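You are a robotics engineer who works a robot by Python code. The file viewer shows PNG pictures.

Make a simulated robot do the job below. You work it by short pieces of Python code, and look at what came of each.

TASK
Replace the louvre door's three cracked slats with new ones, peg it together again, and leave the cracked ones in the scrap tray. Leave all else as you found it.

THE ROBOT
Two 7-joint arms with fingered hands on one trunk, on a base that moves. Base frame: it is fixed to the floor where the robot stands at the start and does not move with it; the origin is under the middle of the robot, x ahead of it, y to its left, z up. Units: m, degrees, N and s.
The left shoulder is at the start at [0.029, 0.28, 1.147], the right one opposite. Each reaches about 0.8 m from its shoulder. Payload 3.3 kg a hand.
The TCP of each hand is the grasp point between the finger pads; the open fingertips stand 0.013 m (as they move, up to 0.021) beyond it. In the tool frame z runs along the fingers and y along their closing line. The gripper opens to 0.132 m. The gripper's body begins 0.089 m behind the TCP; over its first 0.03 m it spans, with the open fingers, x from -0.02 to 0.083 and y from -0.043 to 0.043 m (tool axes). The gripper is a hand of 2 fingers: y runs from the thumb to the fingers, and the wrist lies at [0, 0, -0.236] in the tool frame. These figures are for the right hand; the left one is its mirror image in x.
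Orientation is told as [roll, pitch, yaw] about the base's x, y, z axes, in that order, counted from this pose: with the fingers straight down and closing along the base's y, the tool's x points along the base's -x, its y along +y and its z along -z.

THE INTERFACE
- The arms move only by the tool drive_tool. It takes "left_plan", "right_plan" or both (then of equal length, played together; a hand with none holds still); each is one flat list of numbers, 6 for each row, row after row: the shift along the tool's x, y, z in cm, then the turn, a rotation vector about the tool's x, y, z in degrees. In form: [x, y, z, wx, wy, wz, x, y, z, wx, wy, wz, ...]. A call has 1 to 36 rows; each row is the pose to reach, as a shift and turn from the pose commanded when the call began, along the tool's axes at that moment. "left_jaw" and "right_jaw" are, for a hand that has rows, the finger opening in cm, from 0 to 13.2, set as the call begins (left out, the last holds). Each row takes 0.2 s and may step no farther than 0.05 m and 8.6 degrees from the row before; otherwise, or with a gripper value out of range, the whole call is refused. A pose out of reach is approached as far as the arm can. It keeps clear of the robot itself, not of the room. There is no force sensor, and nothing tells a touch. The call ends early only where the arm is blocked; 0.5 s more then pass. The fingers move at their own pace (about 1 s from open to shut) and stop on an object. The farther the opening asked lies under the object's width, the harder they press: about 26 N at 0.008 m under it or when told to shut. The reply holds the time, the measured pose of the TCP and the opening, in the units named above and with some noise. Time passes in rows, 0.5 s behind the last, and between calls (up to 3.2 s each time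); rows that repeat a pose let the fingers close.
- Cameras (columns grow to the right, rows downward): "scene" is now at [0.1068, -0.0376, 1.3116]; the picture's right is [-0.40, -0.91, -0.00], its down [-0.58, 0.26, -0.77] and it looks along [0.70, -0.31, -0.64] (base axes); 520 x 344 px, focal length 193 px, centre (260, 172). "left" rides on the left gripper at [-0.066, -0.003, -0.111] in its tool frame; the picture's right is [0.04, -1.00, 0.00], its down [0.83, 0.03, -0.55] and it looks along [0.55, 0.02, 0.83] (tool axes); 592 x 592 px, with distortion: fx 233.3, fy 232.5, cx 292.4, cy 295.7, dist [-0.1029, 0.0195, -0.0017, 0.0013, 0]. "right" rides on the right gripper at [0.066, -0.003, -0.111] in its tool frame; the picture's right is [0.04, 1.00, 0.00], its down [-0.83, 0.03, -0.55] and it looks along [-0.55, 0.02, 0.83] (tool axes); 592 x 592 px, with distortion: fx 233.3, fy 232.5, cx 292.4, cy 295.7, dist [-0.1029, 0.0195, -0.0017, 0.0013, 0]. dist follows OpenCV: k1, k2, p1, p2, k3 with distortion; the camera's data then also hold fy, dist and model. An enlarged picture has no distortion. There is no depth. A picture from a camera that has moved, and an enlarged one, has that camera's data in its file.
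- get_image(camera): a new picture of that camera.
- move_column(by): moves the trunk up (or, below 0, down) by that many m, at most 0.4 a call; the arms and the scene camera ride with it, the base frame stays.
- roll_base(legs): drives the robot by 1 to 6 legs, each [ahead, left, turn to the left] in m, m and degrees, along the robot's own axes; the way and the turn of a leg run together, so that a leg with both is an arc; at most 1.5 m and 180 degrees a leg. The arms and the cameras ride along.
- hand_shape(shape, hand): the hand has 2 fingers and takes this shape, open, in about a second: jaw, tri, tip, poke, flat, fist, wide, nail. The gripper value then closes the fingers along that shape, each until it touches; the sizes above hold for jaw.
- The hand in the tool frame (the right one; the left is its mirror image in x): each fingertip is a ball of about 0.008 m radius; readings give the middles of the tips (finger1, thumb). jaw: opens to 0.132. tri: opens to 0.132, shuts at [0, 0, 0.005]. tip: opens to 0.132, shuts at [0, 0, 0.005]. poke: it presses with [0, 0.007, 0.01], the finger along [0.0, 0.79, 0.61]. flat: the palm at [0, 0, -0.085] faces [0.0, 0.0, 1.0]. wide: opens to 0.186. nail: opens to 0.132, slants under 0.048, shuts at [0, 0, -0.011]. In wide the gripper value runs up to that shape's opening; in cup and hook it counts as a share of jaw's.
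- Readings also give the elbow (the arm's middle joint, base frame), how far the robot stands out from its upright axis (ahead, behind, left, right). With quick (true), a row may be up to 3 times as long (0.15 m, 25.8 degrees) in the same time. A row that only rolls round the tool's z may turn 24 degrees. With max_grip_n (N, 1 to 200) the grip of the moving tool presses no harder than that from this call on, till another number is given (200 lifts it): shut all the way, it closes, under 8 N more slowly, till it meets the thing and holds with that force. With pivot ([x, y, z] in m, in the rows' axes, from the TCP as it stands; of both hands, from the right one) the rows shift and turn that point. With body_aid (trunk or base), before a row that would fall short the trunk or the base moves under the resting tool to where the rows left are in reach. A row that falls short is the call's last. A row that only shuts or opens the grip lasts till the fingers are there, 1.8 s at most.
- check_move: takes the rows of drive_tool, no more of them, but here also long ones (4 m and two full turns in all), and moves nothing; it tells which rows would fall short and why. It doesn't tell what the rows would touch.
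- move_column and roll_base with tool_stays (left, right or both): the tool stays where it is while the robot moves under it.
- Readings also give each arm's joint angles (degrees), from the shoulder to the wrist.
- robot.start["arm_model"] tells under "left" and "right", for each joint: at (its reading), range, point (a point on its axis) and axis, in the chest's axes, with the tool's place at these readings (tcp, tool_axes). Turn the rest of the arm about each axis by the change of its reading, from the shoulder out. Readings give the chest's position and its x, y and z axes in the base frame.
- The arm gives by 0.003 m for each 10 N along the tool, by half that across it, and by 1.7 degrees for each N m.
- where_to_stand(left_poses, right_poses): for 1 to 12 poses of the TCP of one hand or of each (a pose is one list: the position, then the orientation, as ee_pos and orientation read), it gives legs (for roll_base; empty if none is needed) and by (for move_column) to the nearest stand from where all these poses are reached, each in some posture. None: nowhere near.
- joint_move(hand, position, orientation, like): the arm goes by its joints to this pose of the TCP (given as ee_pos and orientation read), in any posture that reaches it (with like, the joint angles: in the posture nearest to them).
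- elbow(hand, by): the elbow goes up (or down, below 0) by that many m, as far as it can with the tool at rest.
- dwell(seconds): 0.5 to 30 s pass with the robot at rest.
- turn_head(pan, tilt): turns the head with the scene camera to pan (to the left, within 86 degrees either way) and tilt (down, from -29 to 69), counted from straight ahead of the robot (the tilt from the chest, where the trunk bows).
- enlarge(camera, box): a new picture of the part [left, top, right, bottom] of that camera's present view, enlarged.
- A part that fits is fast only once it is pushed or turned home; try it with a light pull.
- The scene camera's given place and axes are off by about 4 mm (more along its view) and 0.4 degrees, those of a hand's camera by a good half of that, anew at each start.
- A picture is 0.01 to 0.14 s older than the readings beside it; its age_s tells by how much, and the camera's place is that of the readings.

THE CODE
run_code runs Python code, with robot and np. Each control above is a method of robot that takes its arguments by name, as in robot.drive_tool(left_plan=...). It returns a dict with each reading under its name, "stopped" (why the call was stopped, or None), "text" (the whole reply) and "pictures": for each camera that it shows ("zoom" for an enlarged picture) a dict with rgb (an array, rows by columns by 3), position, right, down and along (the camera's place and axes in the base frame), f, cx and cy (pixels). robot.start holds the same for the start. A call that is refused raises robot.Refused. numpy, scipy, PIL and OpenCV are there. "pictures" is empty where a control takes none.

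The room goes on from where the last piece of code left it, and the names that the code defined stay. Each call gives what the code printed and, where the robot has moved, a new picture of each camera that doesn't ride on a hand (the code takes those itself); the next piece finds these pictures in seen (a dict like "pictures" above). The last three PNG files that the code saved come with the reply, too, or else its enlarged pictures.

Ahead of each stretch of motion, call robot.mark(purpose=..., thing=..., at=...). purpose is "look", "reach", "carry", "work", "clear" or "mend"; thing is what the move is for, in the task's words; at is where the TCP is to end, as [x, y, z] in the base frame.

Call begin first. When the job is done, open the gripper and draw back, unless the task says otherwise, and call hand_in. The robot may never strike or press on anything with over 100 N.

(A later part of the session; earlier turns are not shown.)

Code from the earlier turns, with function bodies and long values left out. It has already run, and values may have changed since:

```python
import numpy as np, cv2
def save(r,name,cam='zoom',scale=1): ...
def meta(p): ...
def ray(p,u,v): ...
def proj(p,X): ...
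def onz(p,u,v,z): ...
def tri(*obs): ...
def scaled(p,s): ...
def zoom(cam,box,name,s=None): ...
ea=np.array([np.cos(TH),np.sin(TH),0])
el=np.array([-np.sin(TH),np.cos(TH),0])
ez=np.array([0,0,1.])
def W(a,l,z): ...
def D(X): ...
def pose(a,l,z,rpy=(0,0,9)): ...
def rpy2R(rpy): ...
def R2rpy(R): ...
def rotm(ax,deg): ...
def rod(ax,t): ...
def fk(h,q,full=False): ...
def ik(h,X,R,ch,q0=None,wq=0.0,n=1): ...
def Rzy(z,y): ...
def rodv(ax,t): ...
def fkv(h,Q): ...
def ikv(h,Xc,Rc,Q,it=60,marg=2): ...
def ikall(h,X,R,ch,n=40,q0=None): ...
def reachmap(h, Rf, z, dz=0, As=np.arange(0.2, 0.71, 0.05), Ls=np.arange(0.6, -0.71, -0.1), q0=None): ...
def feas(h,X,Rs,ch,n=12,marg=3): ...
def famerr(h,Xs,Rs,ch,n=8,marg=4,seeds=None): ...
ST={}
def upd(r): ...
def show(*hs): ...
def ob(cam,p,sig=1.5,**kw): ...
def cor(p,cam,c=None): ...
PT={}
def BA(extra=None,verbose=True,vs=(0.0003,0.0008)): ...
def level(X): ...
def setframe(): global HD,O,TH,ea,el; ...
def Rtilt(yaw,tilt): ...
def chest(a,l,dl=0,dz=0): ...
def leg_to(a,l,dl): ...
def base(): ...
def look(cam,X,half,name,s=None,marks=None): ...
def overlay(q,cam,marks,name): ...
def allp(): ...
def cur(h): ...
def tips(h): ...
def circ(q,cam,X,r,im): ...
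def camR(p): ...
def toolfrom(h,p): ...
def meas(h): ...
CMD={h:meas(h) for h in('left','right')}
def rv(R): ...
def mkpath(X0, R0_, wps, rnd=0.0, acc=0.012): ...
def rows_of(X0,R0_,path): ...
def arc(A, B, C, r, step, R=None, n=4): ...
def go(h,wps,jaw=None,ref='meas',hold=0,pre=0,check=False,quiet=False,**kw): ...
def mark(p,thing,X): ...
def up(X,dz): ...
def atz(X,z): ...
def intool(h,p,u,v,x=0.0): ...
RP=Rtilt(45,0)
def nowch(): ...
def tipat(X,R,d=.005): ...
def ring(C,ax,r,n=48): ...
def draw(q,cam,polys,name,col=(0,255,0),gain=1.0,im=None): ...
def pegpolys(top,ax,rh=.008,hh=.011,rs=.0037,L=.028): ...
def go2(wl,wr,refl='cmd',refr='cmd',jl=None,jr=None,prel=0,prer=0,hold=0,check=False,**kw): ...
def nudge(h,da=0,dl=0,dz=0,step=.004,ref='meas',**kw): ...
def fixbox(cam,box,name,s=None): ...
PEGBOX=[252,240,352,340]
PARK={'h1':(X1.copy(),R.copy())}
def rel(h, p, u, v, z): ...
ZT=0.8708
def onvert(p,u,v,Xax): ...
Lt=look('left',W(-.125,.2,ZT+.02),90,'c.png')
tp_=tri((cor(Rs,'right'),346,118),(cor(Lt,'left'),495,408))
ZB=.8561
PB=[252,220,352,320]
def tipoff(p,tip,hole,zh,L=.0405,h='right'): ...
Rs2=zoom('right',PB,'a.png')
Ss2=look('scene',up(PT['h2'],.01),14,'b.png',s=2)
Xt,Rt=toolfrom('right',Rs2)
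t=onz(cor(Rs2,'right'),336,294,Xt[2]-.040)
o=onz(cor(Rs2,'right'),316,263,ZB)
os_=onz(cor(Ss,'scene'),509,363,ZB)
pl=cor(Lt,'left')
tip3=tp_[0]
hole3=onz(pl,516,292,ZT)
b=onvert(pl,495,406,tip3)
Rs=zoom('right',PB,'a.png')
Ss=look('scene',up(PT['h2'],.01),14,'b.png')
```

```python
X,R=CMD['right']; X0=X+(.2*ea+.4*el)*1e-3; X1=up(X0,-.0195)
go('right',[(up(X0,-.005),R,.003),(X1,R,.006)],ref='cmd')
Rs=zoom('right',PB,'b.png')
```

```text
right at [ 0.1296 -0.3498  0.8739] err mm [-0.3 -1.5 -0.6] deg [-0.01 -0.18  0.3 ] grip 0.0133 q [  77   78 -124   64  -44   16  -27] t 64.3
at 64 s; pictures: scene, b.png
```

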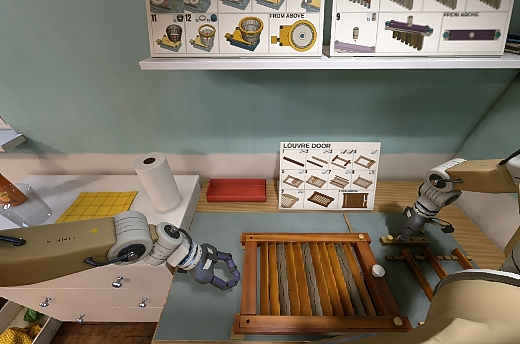

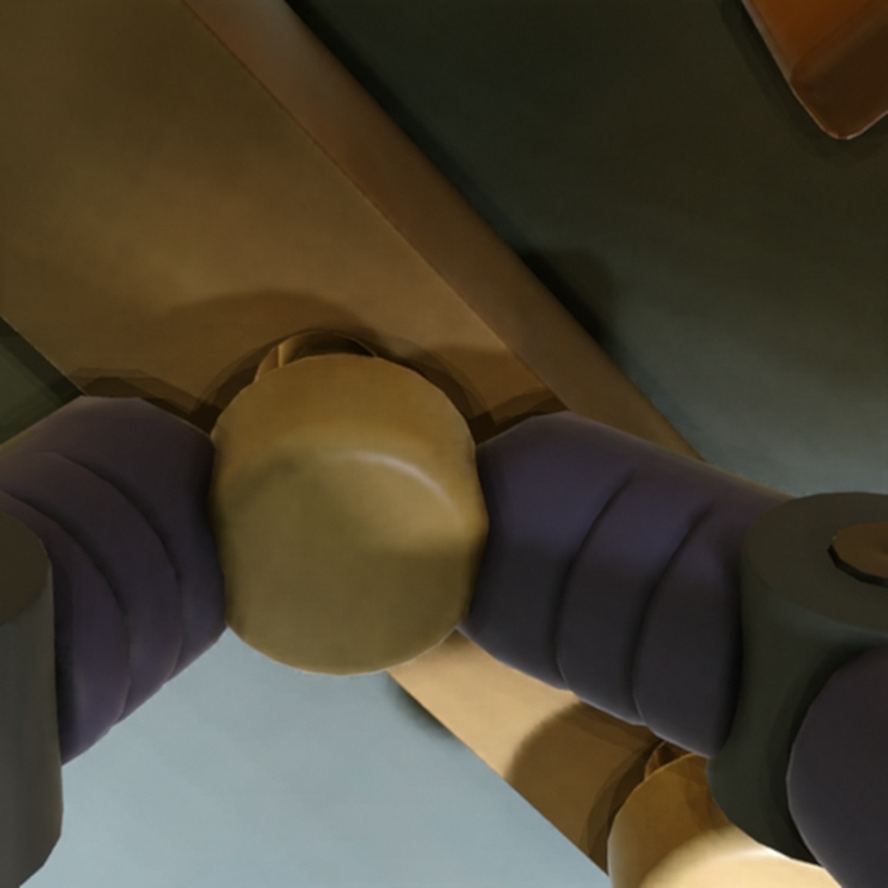

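```python
PARK['h2']=(X1.copy(),R.copy())
mark('clear','near left peg in the peg block',up(X1,.04))
go('right',[],jaw=3.4,ref='cmd',hold=1)
Rs=zoom('right',PB,'a.png')
GF=atz(PT['pFR'],ZT+.0142)
mark('reach','far right peg of the louvre door',GF)
B=atz(X1,.925); C=atz(GF,.925)
go('right',arc(X1,B,C,.025,.025,RP)+[(C,RP,.04)],ref='cmd')
LS=[[68,-5,-117,66,-19,-6,-10],[80,-5,-120,80,-30,0,-20],[90,10,-120,100,-30,0,0]]
for a0,l0,dl in [(-.35,-.04,-4),(-.35,-.05,0),(-.35,-.02,-10),(-.36,0,-12),(-.35,-.07,0)]:
    ch=chest(a0,l0,dl)
    Rl_=[Rtilt(y,-40) for y in (90,105,120)]
    eL,QL=famerr('left',[tipat(W(-.002,-.199,.899+.008),R_) for R_ in Rl_],Rl_,ch,seeds=LS,marg=5)
    nm=['pFR','pNR','h3','h4']; eR,QR=famerr('right',[atz(PT[n],z) for z in(.885,.935) for n in nm],[RP]*8,ch,marg=5)
    print((a0,l0,dl),(eL*1e3).round(0),QL[1].round(0),(eR*1e3).round(0))
print(QR.round(0))
```

```text
right at [ 0.1296 -0.3495  0.8738] err mm [-0.3 -1.2 -0.7] deg [ 0.05 -0.2   0.29] grip 0.0346 q [  76   78 -124   64  -44   16  -27] t 65.4
right at [ 0.1211 -0.2023  0.9254] err mm [-4.1 -2.6  0.4] deg [-0.09 -0.19  0.36] grip 0.0343 q [  86   78 -113   96  -63   -4   -4] t 67.7
(-0.35, -0.04, -4) [0. 0. 0.] [  69.   -3. -113.   79.  -23.  -20.   -2.] [1. 0. 0. 0. 0. 0. 0. 0.]
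(-0.35, -0.05, 0) [0. 0. 0.] [  73.   -7. -120.   77.  -19.  -15.    1.] [0. 0. 0. 0. 0. 0. 0. 0.]
(-0.35, -0.02, -10) [0. 0. 0.] [  73.   -2. -119.   82.  -19.  -23.    7.] [14.  0. 20. 28.  6.  0.  7. 18.]
(-0.36, 0, -12) [0. 0. 0.] [  69.   -2. -112.   77.  -23.  -23.    2.] [23.  0. 37. 45. 14.  0. 28. 37.]
(-0.35, -0.07, 0) [0. 0. 0.] [  74.   -3. -120.   82.  -18.  -16.    0.] [0. 0. 0. 0. 0. 0. 0. 0.]
[[  80.  -11. -136.   35.  -53.   27.   14.]
 [  82.    5. -125.  115.  -60.  -21.   62.]
 [  87.   17. -142.   55.  -42.   25.    5.]
 [  86.   22. -140.   51.  -44.   26.   -3.]
 [  89.   -6. -129.   48.  -58.   24.   16.]
 [  96.    2. -127.  124.  -55.  -15.   71.]
 [  93.   22. -133.   62.  -53.   21.    1.]
 [  95.   25. -142.   61.  -46.   26.    0.]]
at 68 s; pictures: scene, a.png
```

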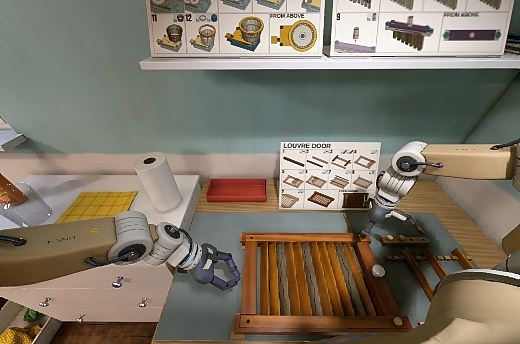

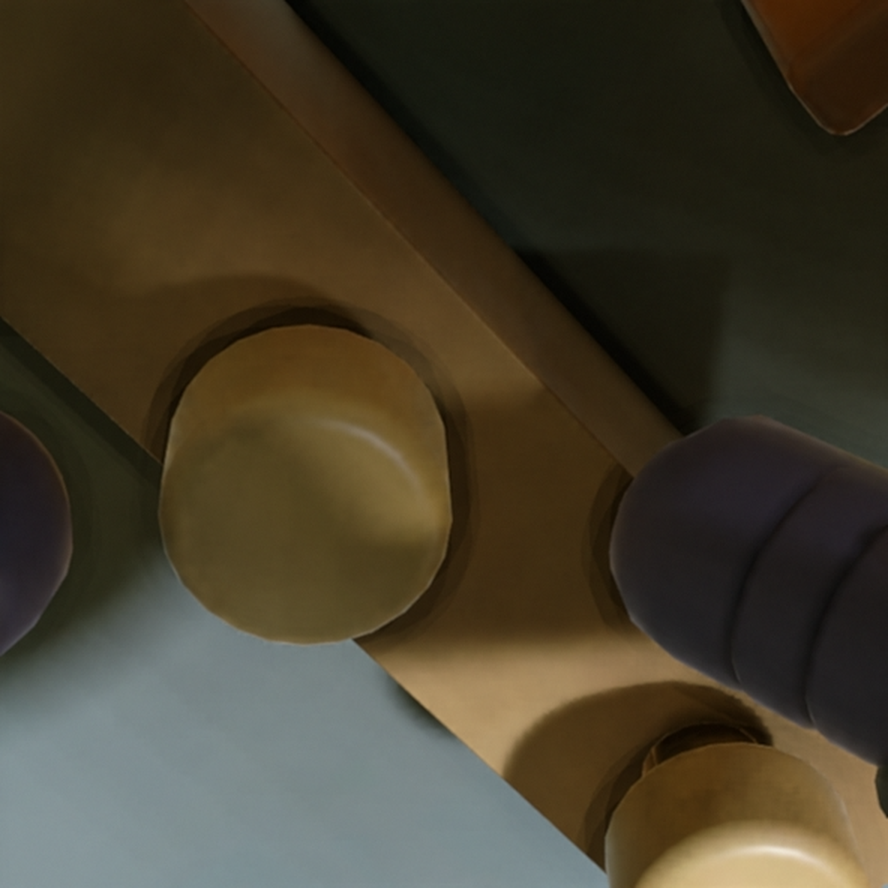

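```python
lg=leg_to(-.345,-.05,2); print(lg)
r=upd(robot.roll_base(legs=[lg],tool_stays='right')); base(); show('right','left')
for h in CMD: CMD[h]=meas(h)
Rs=zoom('right',[222,160,382,320],'a.png'); Ls=zoom('left',[170,250,420,500],'b.png')
```

```text
[-0.03958683655346743, -0.2081440508367762, -22.62575944647916]
base [-0.3466 -0.0533] 2.5 [0.3751, -0.3368, 10.4]
right [0.8626, -0.4162, 0.9254] D [ 0.1254 -0.1987  0.9254] [0.0, 0.0, 54.0] grip 0.0343 q [83.9, 5.8, -110.6, 55.5, -68.7, 6.5, 8.4]
left [0.7019, -0.3407, 0.9433] D [-0.0234 -0.1019  0.9433] [-0.3, 38.0, 77.5] grip 0.0 q [84.5, 2.4, -122.6, 81.1, -23.4, 18.2, -27.4]
at 73 s; pictures: scene, a.png, b.png
```

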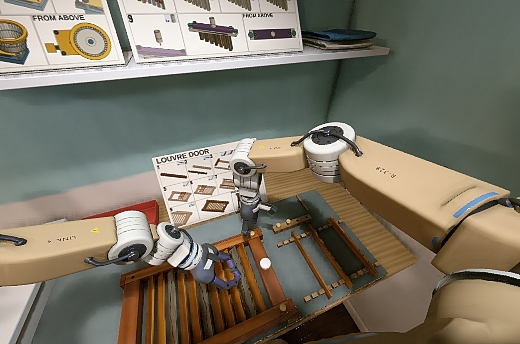

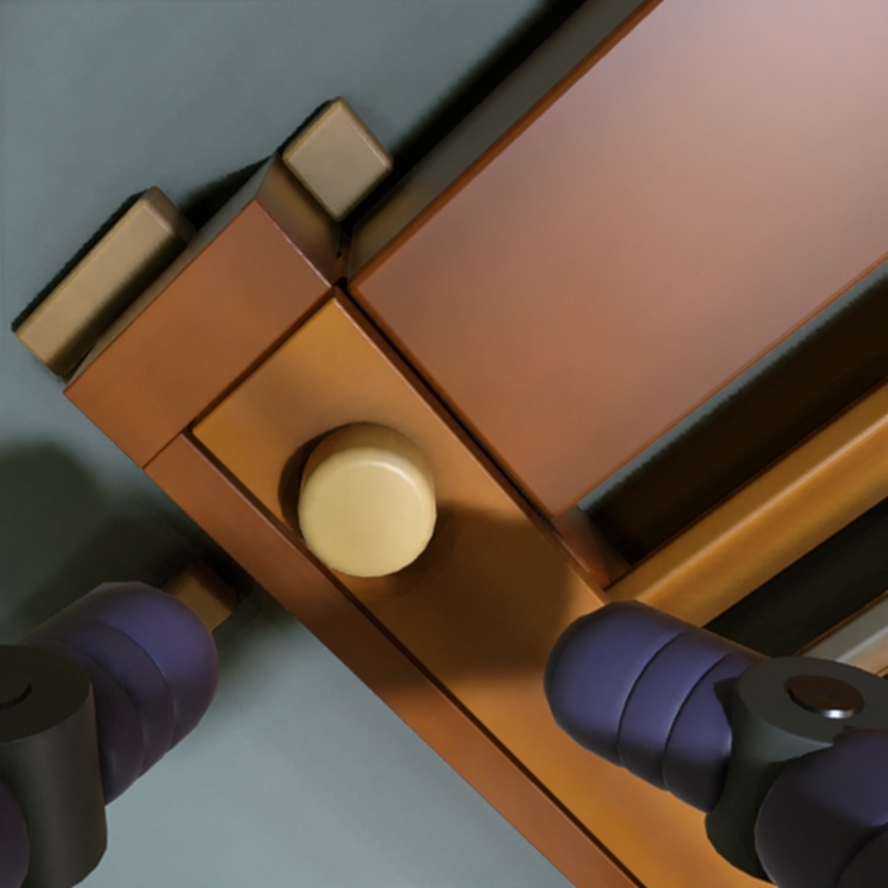

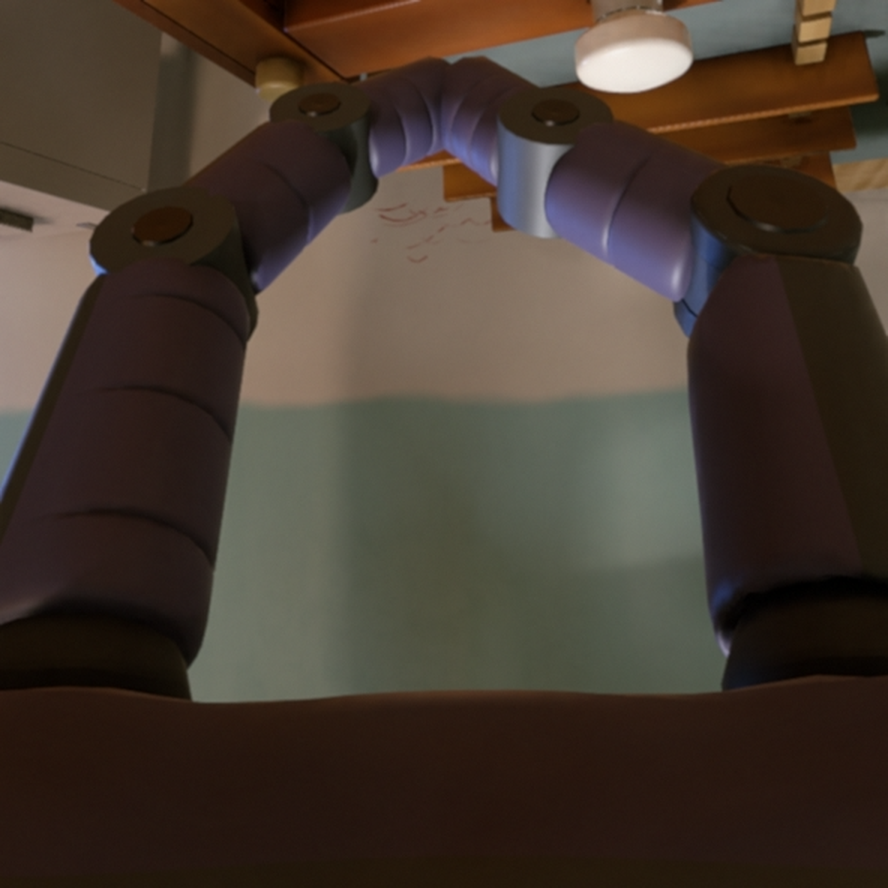

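```python
d=rel('right',Rs,368,514,ZT+.011); print(d)
kn=onz(cor(Ls,'left'),634,63,.8985); print(D(kn),D(PT['knob']))
RL=Rtilt(92,-40); HK=tipat(atz(PT['knob'],.8985+.008),RL)
X,R=CMD['right']; G1=atz(X+(d[0]*ea+d[1]*el)*1e-3,ZT+.0145)
mark('work','hold the louvre door down by its knob',HK)
wl=[(up(HK,.018),RL,.025),(up(HK,.004),RL,.01),(up(HK,-.006),RL,.004)]
wr=[(up(G1,.005),RP,.008)]
go2(wl,wr,prer=5,hold=1)
Rs=zoom('right',PEGBOX,'a.png'); Ls=zoom('left',[200,200,520,440],'b.png')
```

```text
[  0.6114  -1.8493 -43.8041]
[ 0.0037 -0.1924  0.8985] [ 0.0005 -0.199   0.8983]
left at [-0.0026 -0.1962  0.9129] err mm [-3.  -0.4  8.5] deg [-0.62 -0.08 -0.18] grip 0.0 q [  72   -9 -117   68  -22    1  -14] t 75.7
right at [ 0.1252 -0.2013  0.8895] err mm [-0.4 -2.1 -0.8] deg [-0.11  0.14 -0.07] grip 0.0343 q [  79    3 -113   47  -65    8    5] t 75.7
at 76 s; pictures: scene, a.png, b.png
```

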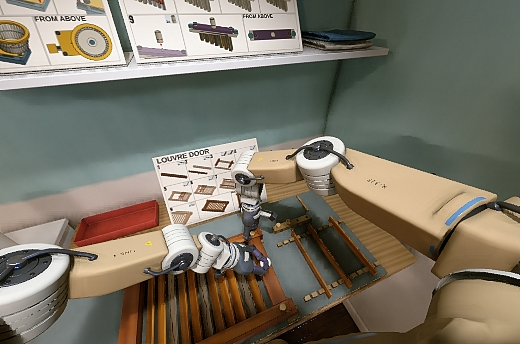

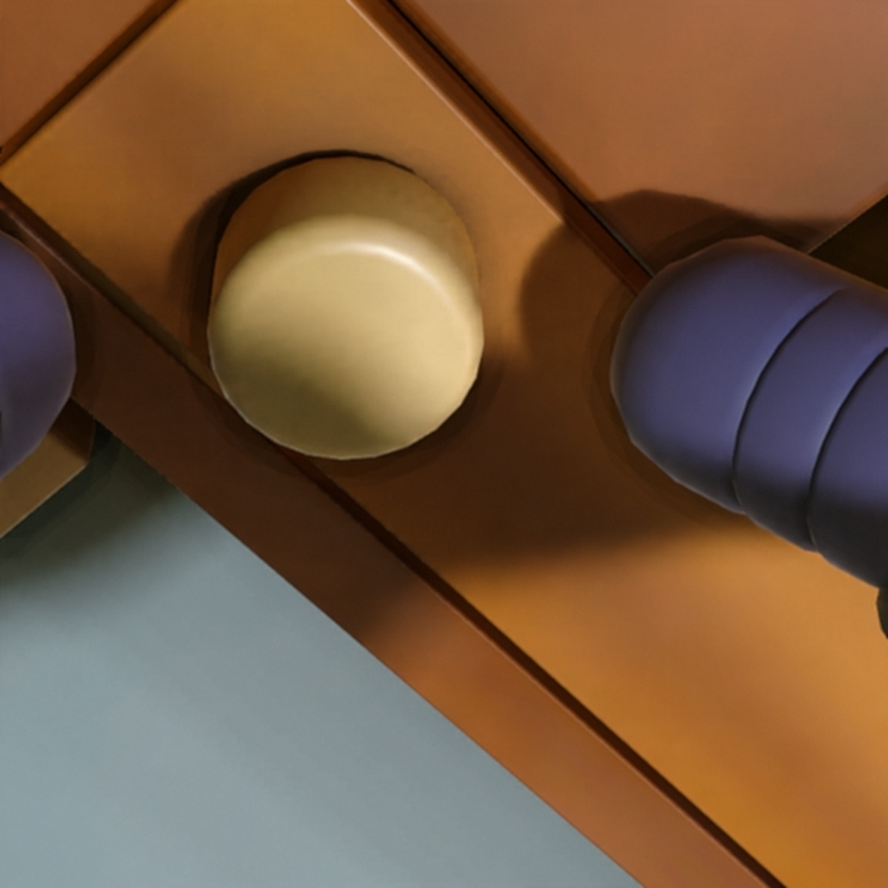

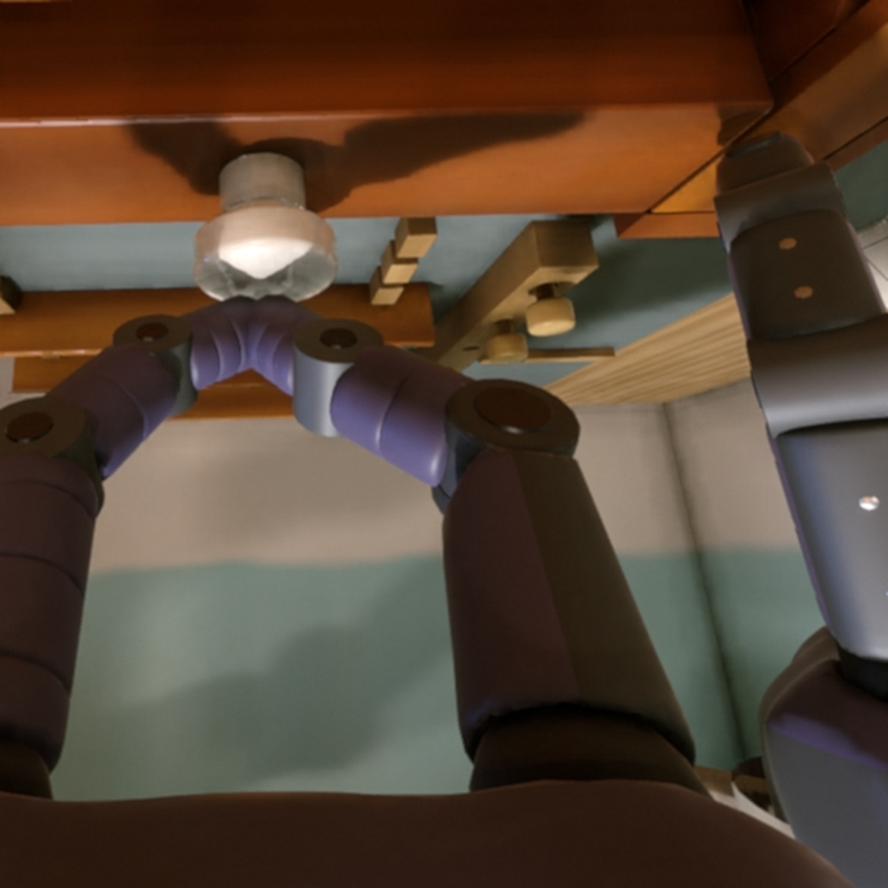

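```python
X,R=CMD['right']; G1=up(X,-.0045)
mark('reach','far right peg of the louvre door',G1)
go('right',[(G1,R,.004)],ref='cmd')
go('right',[],jaw=0,ref='cmd',hold=1,max_grip_n=40); print(ST['right_fingertips'])
Rs=zoom('right',PEGBOX,'a.png')
```

```text
right at [ 0.1226 -0.2031  0.8861] err mm [-3.  -3.9  0.3] deg [-0.08  0.27 -0.06] grip 0.0343 q [  79    3 -114   47  -64    8    5] t 76.5
right at [ 0.1232 -0.2009  0.8861] err mm [-2.4 -1.7  0.3] deg [-0.14  0.21 -0.1 ] grip 0.0151 q [  79    3 -114   46  -64    8    5] t 77.8
[[-0.0001, 0.0131, 0.0041], [-0.0001, -0.0154, 0.0038]]
at 78 s; pictures: scene, a.png
```

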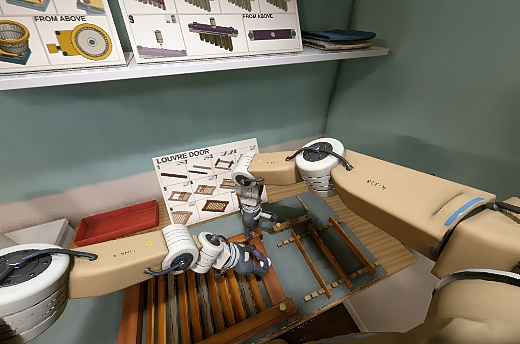

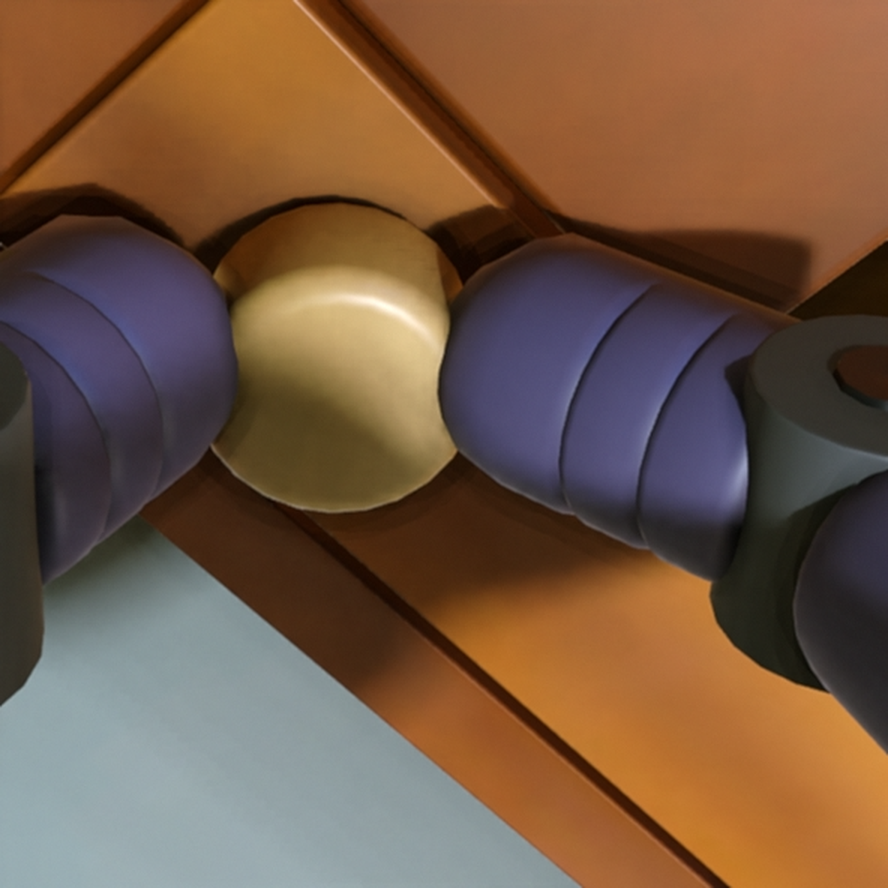

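```python
mark('work','pull the far right peg',up(G1,.048))
go('right',[(up(G1,.013),R,.003)],ref='cmd',pre=2); print(ST['right_fingertips'],D(meas('left')[0]))
Rs=zoom('right',PEGBOX,'a.png'); Ls=look('left',W(.125,-.2,ZT+.01),60,'b.png')
```

```text
right at [ 0.1226 -0.2015  0.9016] err mm [-3.  -2.3  2.8] deg [ 0.01  0.17 -0.06] grip 0.0142 q [  81    5 -112   51  -66    6    7] t 79.7
[[0.0002, 0.013, 0.0051], [0.0, -0.0138, 0.0045]] [-0.0024 -0.1965  0.9129]
at 80 s; pictures: scene, a.png, b.png
```

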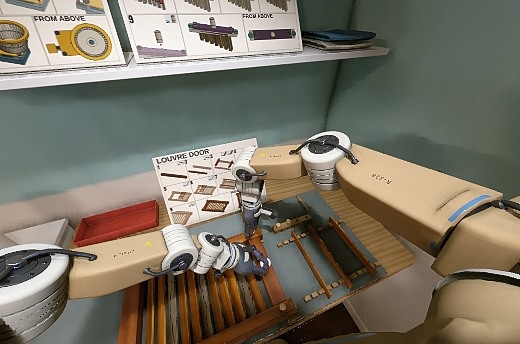

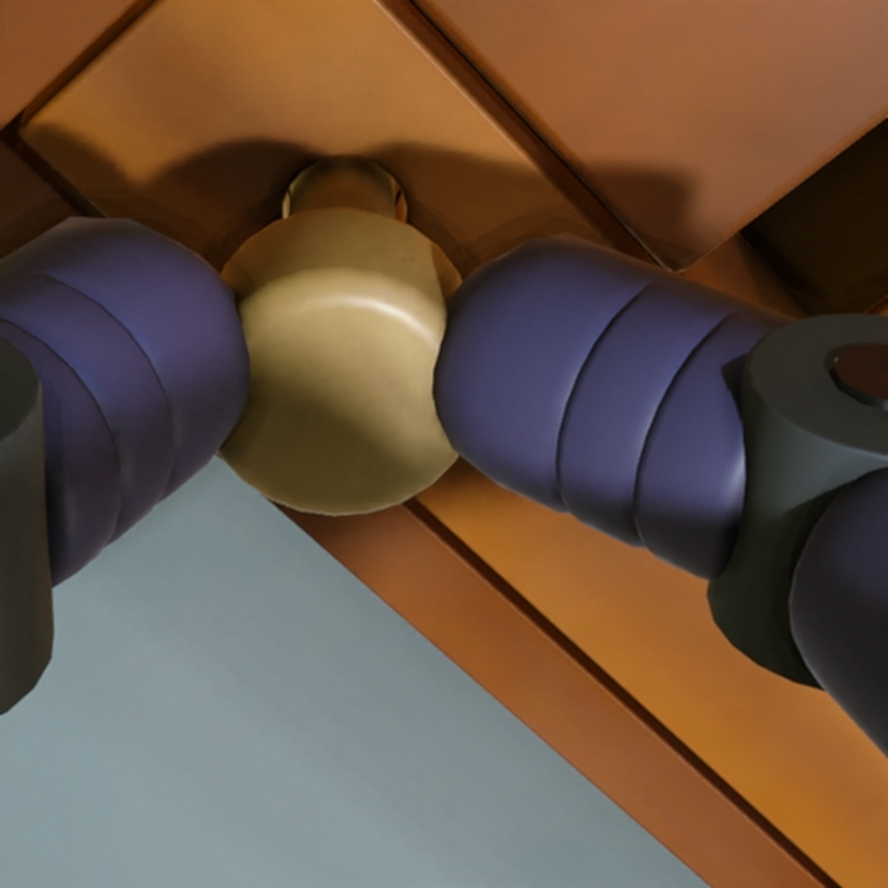

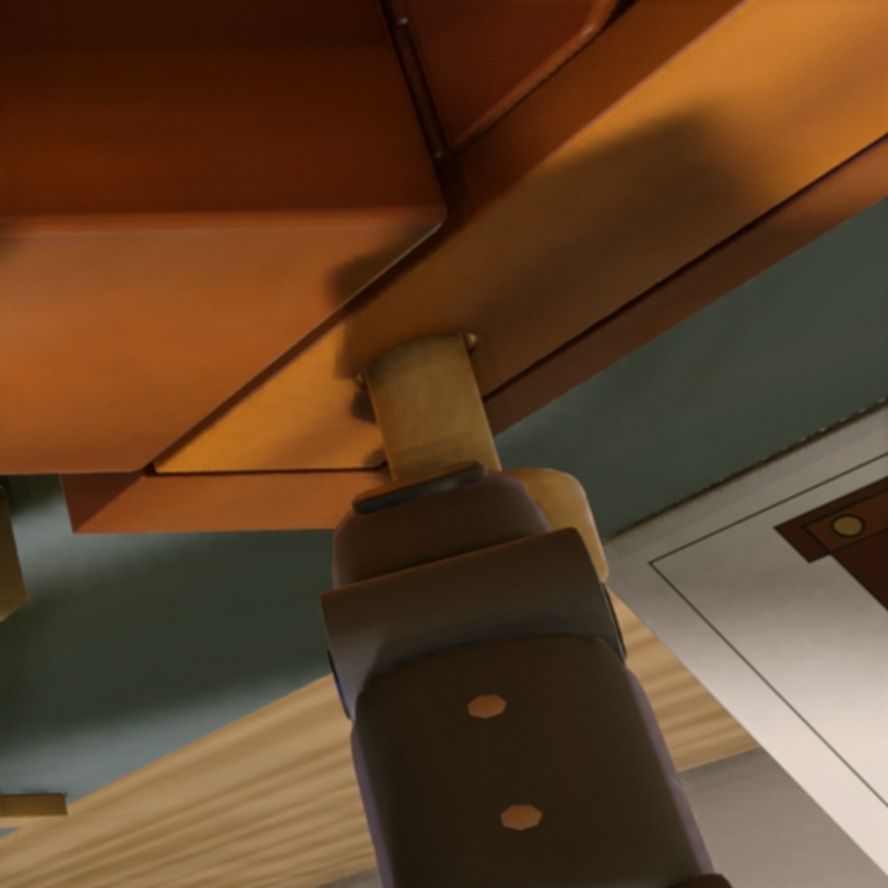

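```python
def reanchor(h,err=None):
    X,R=meas(h); Xc,Rc=CMD[h]
    CMD[h]=(X if err is None else Xc+(err[0]*ea+err[1]*el+err[2]*ez)*1e-3, R)
reanchor('right',(-2.7,-2.2,.3))
A0=CMD['right'][0]; tipT=np.array([-.002,.0003,.042])
H3=atz(PT['h3'],ZB+.005)-RP@tipT
B=atz(A0,.948); C=atz(H3,.948)
wr=[(atz(A0,.93),RP,.012)]+arc(atz(A0,.93),B,C,.018,.02,RP)+arc(B,C,H3,.03,.04,RP)+[(H3,RP,.01)]
mark('carry','far right peg to the peg block',up(H3,-.025))
go('right',wr,ref='cmd',hold=3)
Rs=zoom('right',PB,'a.png'); Ss=look('scene',up(PT['h3'],.01),14,'b.png'); Ls=look('left',up(PT['h3'],.01),40,'c.png')
```

```text
right at [ 0.1286 -0.3981  0.9022] err mm [ 0.7  0.  -0.9] deg [-0.06 -0.33 -0.12] grip 0.0142 q [  82   32 -112   59  -63    7  -12] t 83.7
at 84 s; pictures: scene, a.png, b.png, c.png
```

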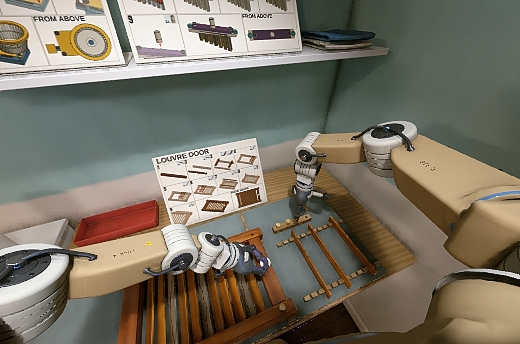

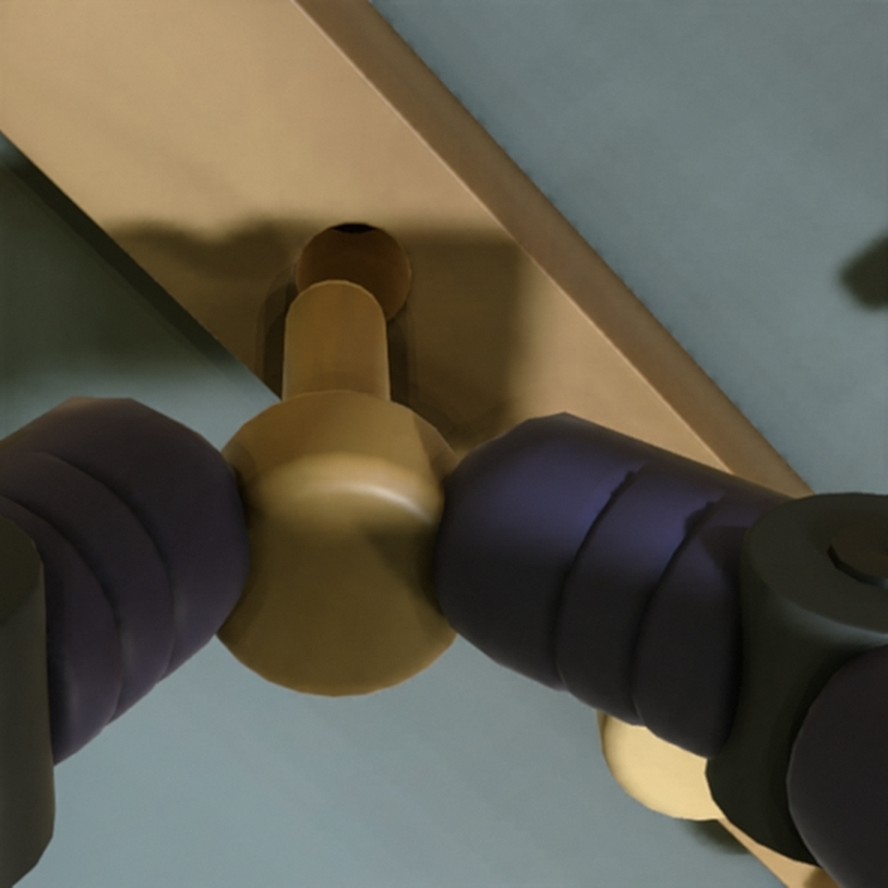

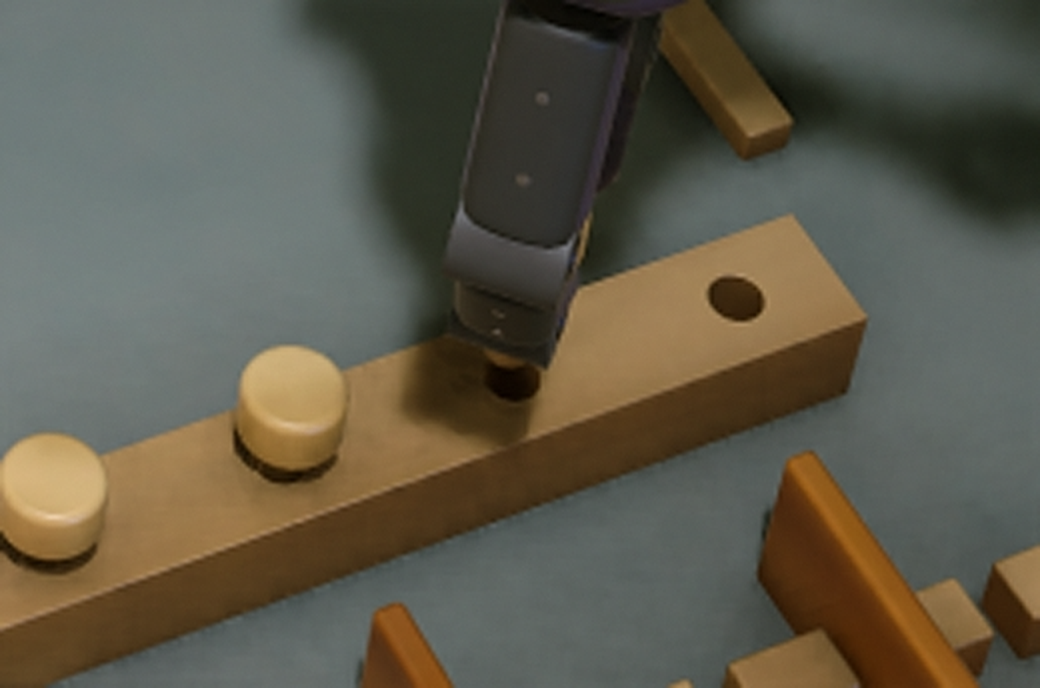

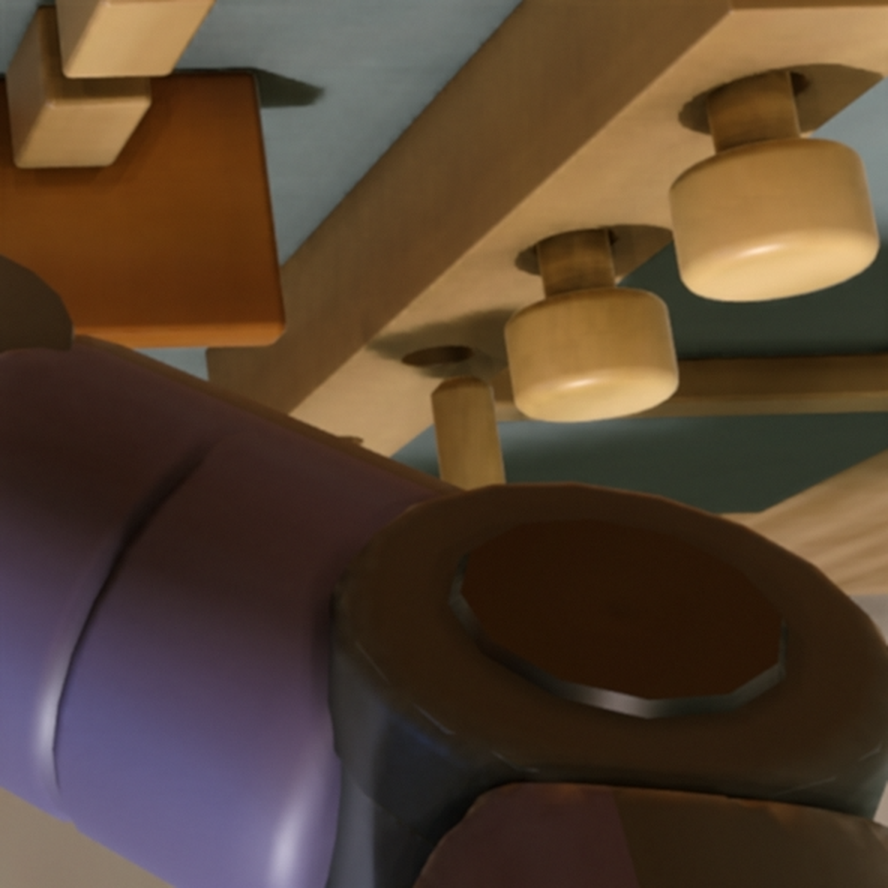

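```python
def stereo(a,b):
    # a,b: (pic,cam,tip_uv,hole_uv)
    t=tri((cor(a[0],a[1]),*a[2]),(cor(b[0],b[1]),*b[2])); o=tri((cor(a[0],a[1]),*a[3]),(cor(b[0],b[1]),*b[3]))
    d=(D(o[0])-D(t[0]))*1e3; print('hole-tip',d.round(2),'hole',D(o[0]),t[1],o[1]); return d
d=stereo((Rs,'right',(336,329),(353,277)),(Ls,'left',(461,383),(437,356)))
d2=tipoff(Rs,(336,329),(353,277),ZB,L=.042)
nudge('right',d[0],d[1],-2.5,ref='cmd',hold=1)
Rs=zoom('right',PB,'a.png'); Ls=look('left',up(PT['h3'],.01),40,'c.png')
```

```text
hole-tip [-2.59 -0.96 -4.31] hole [ 0.1298 -0.3965  0.8541] [0.0006, 0.0006] [0.0008, 0.0008]
hole-tip mm [-2.8  -1.07 -4.07] tip in tool [-3.  -0.4 42. ]
right at [ 0.1266 -0.3985  0.9009] err mm [1.3 0.6 0.3] deg [-0.06 -0.23 -0.02] grip 0.0142 q [  82   32 -112   59  -63    7  -12] t 84.5
at 85 s; pictures: scene, a.png, c.png
```

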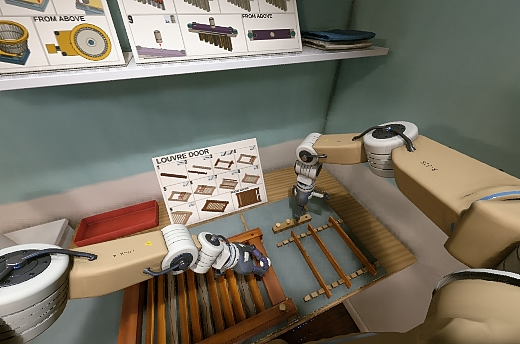

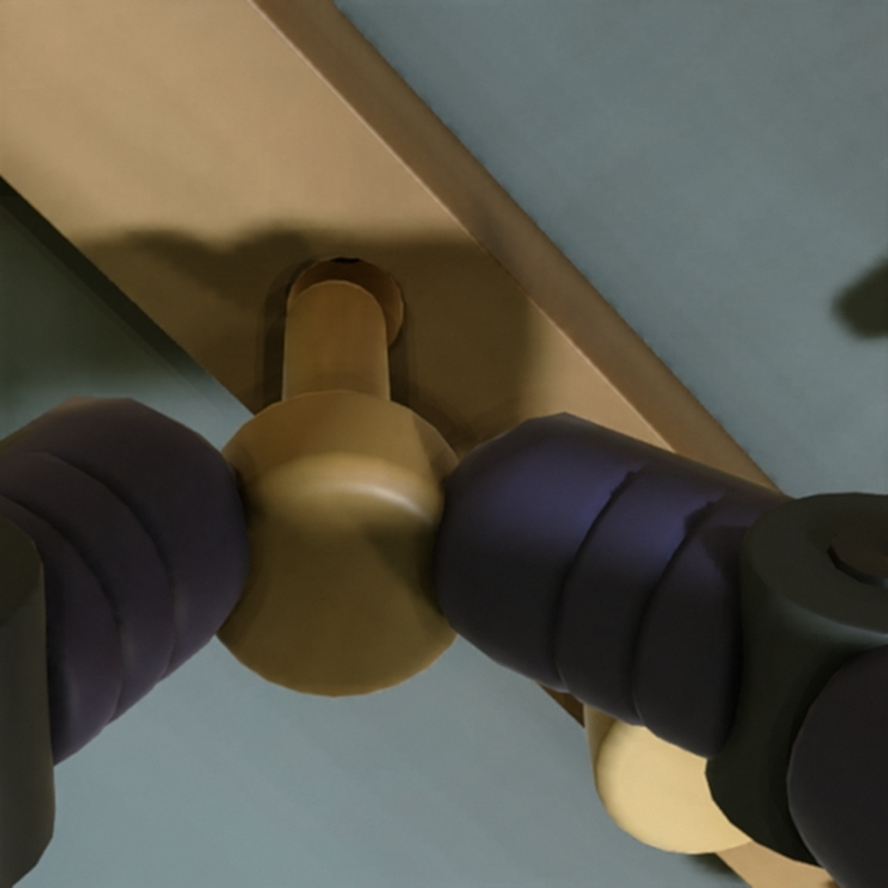

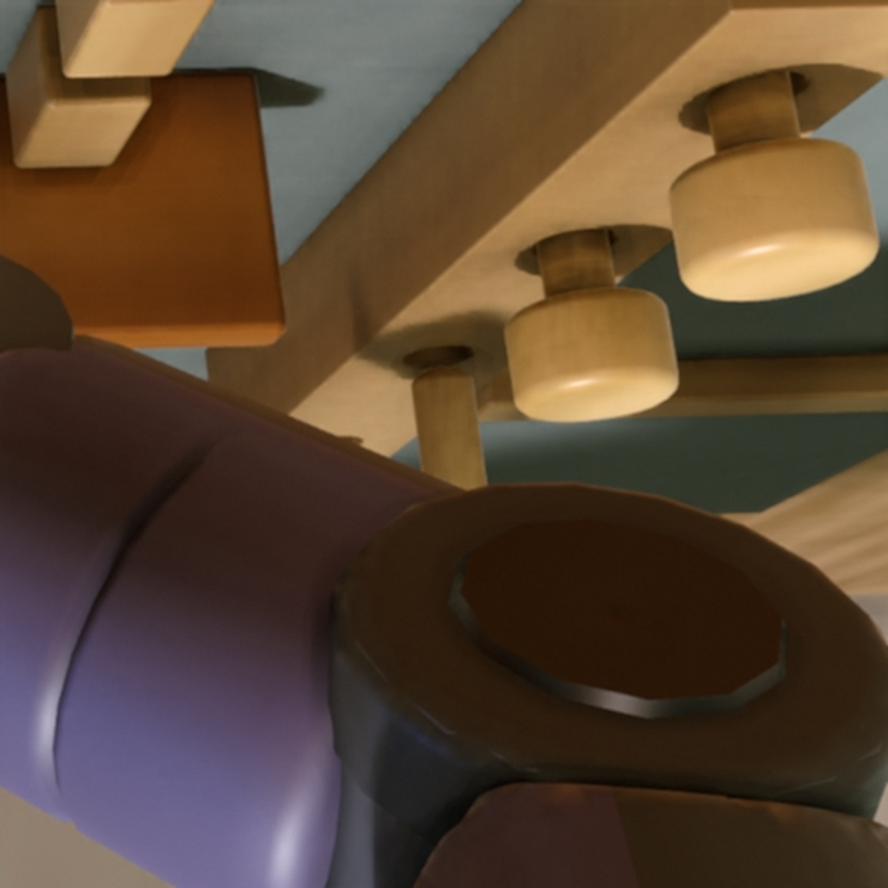

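```python
d=stereo((Rs,'right',(336,329),(345,311)),(Ls,'left',(442,372),(437,356)))
X,R=CMD['right']; X0=X+(d[0]*ea+d[1]*el)*1e-3; X1=up(X0,-.0235)
go('right',[(up(X0,-.001),R,.002),(up(X0,-.006),R,.003),(X1,R,.006)],ref='cmd')
Rs=zoom('right',PB,'a.png')
```

```text
hole-tip [-0.67  0.16 -2.33] hole [ 0.1297 -0.3957  0.8544] [0.0004, 0.0004] [0.0007, 0.0007]
right at [ 0.1242 -0.4033  0.8789] err mm [-0.4 -4.4  1.8] deg [-0.31  0.   -0.2 ] grip 0.0074 q [  78   30 -113   54  -60    8  -14] t 86.2
at 86 s; pictures: scene, a.png
```

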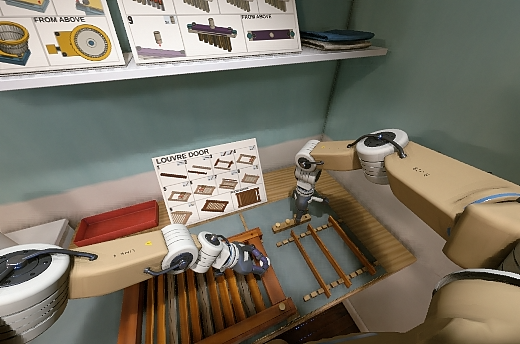

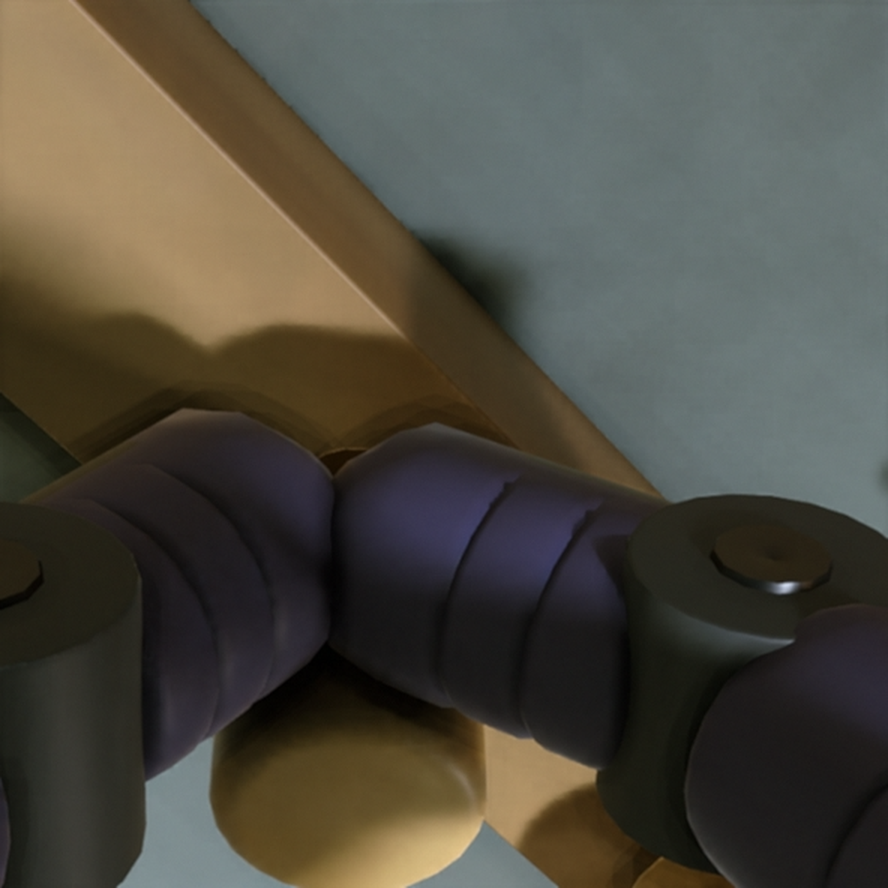

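```python
print(ST['right_fingertips'],D(meas('right')[0]))
Rs=zoom('right',[232,220,372,360],'a.png'); Ss=look('scene',up(PT['h3'],.01),14,'b.png'); Ls=look('left',up(PT['h3'],.01),40,'c.png')
```

```text
[[0.0002, 0.0049, 0.003], [0.0003, -0.0077, 0.0028]] [ 0.1242 -0.4033  0.8789]
at 86 s; pictures: a.png, b.png, c.png
```

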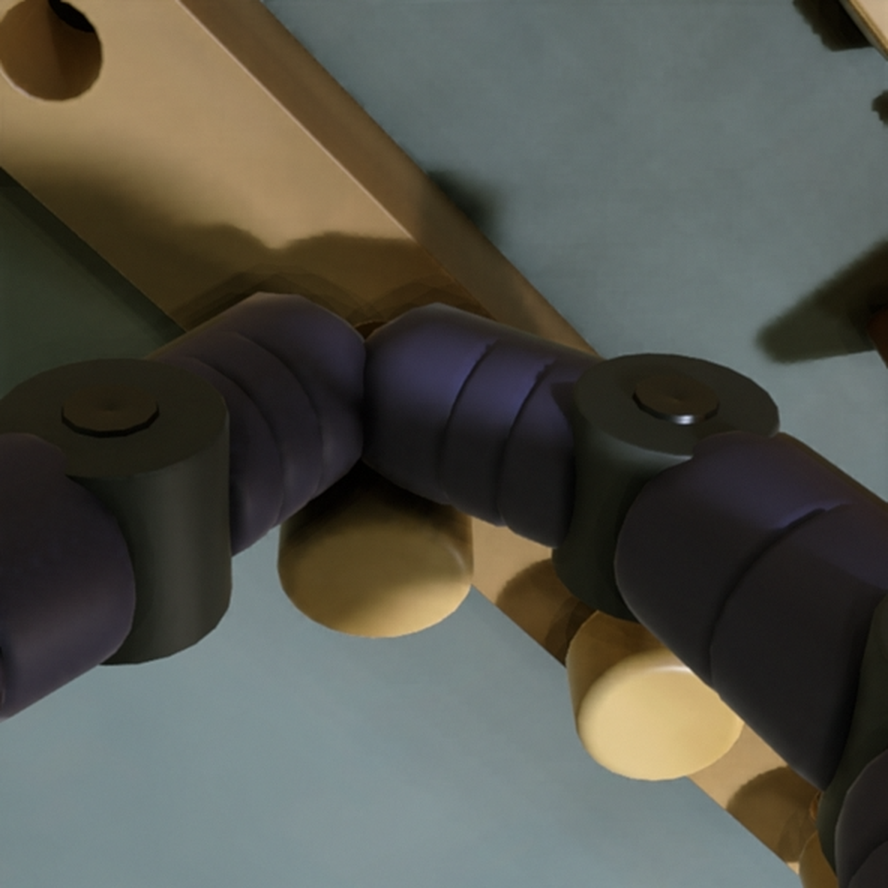

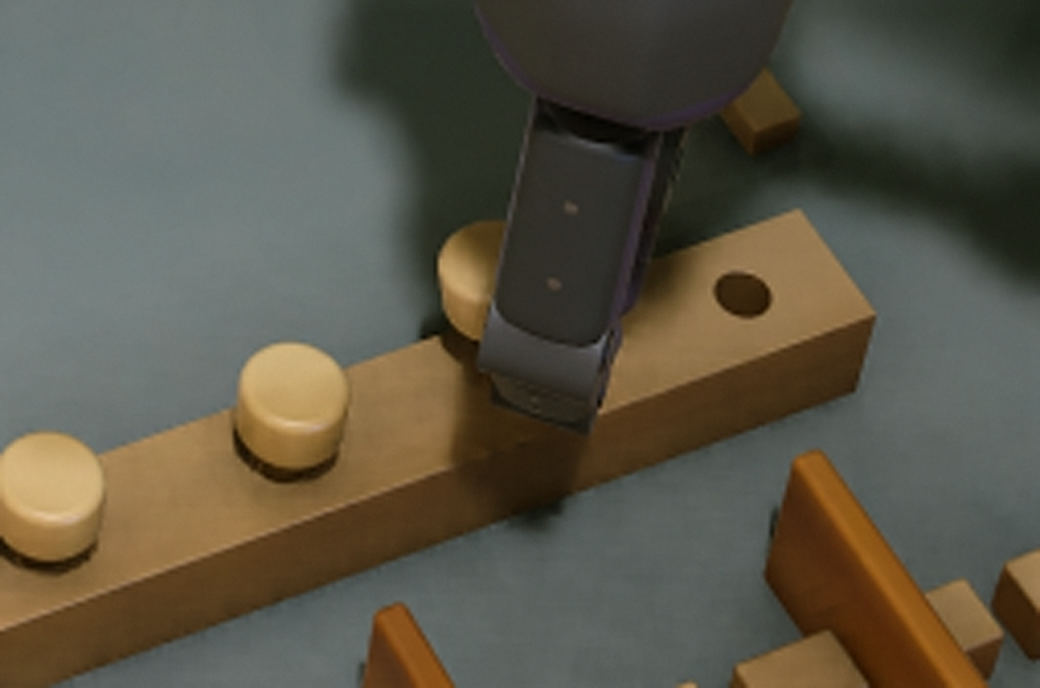

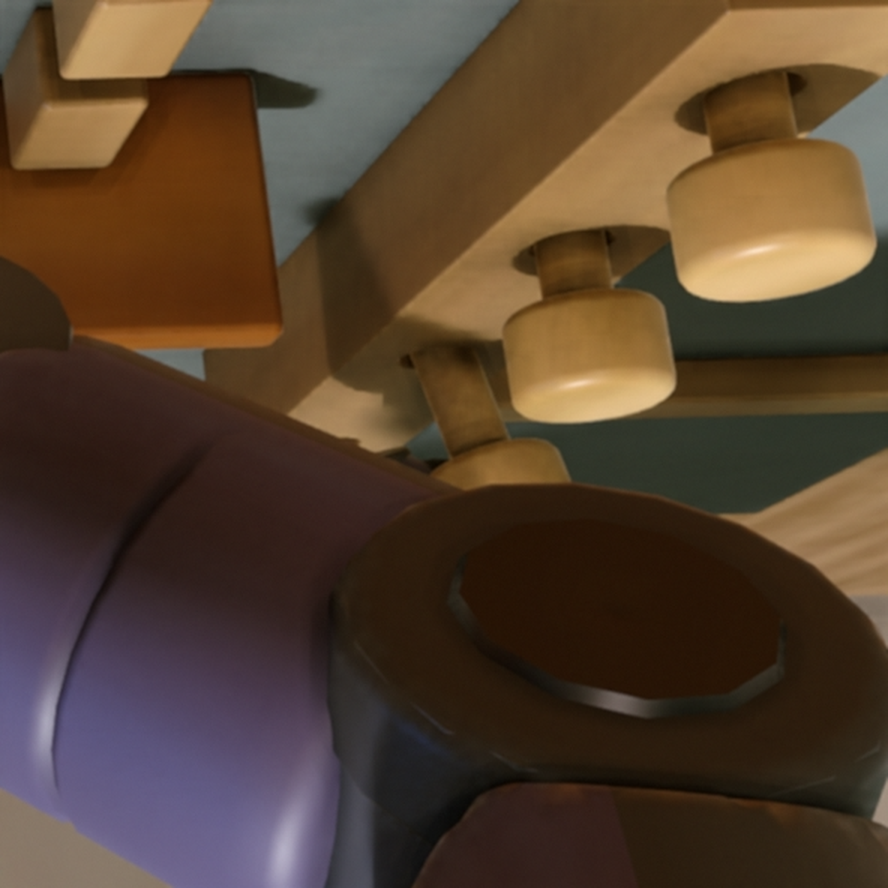

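```python
mark('mend','let the far right peg drop into the block',CMD['right'][0])
go('right',[],jaw=3.4,ref='cmd',hold=1,max_grip_n=200)
Rs=zoom('right',[232,220,372,360],'a.png'); Ls=look('left',up(PT['h3'],.01),40,'c.png')
```

```text
right at [ 0.1274 -0.3994  0.8766] err mm [ 2.8 -0.5 -0.5] deg [ 0.   -0.28 -0.08] grip 0.0357 q [  78   30 -113   54  -60    8  -14] t 87.1
at 87 s; pictures: scene, a.png, c.png
```

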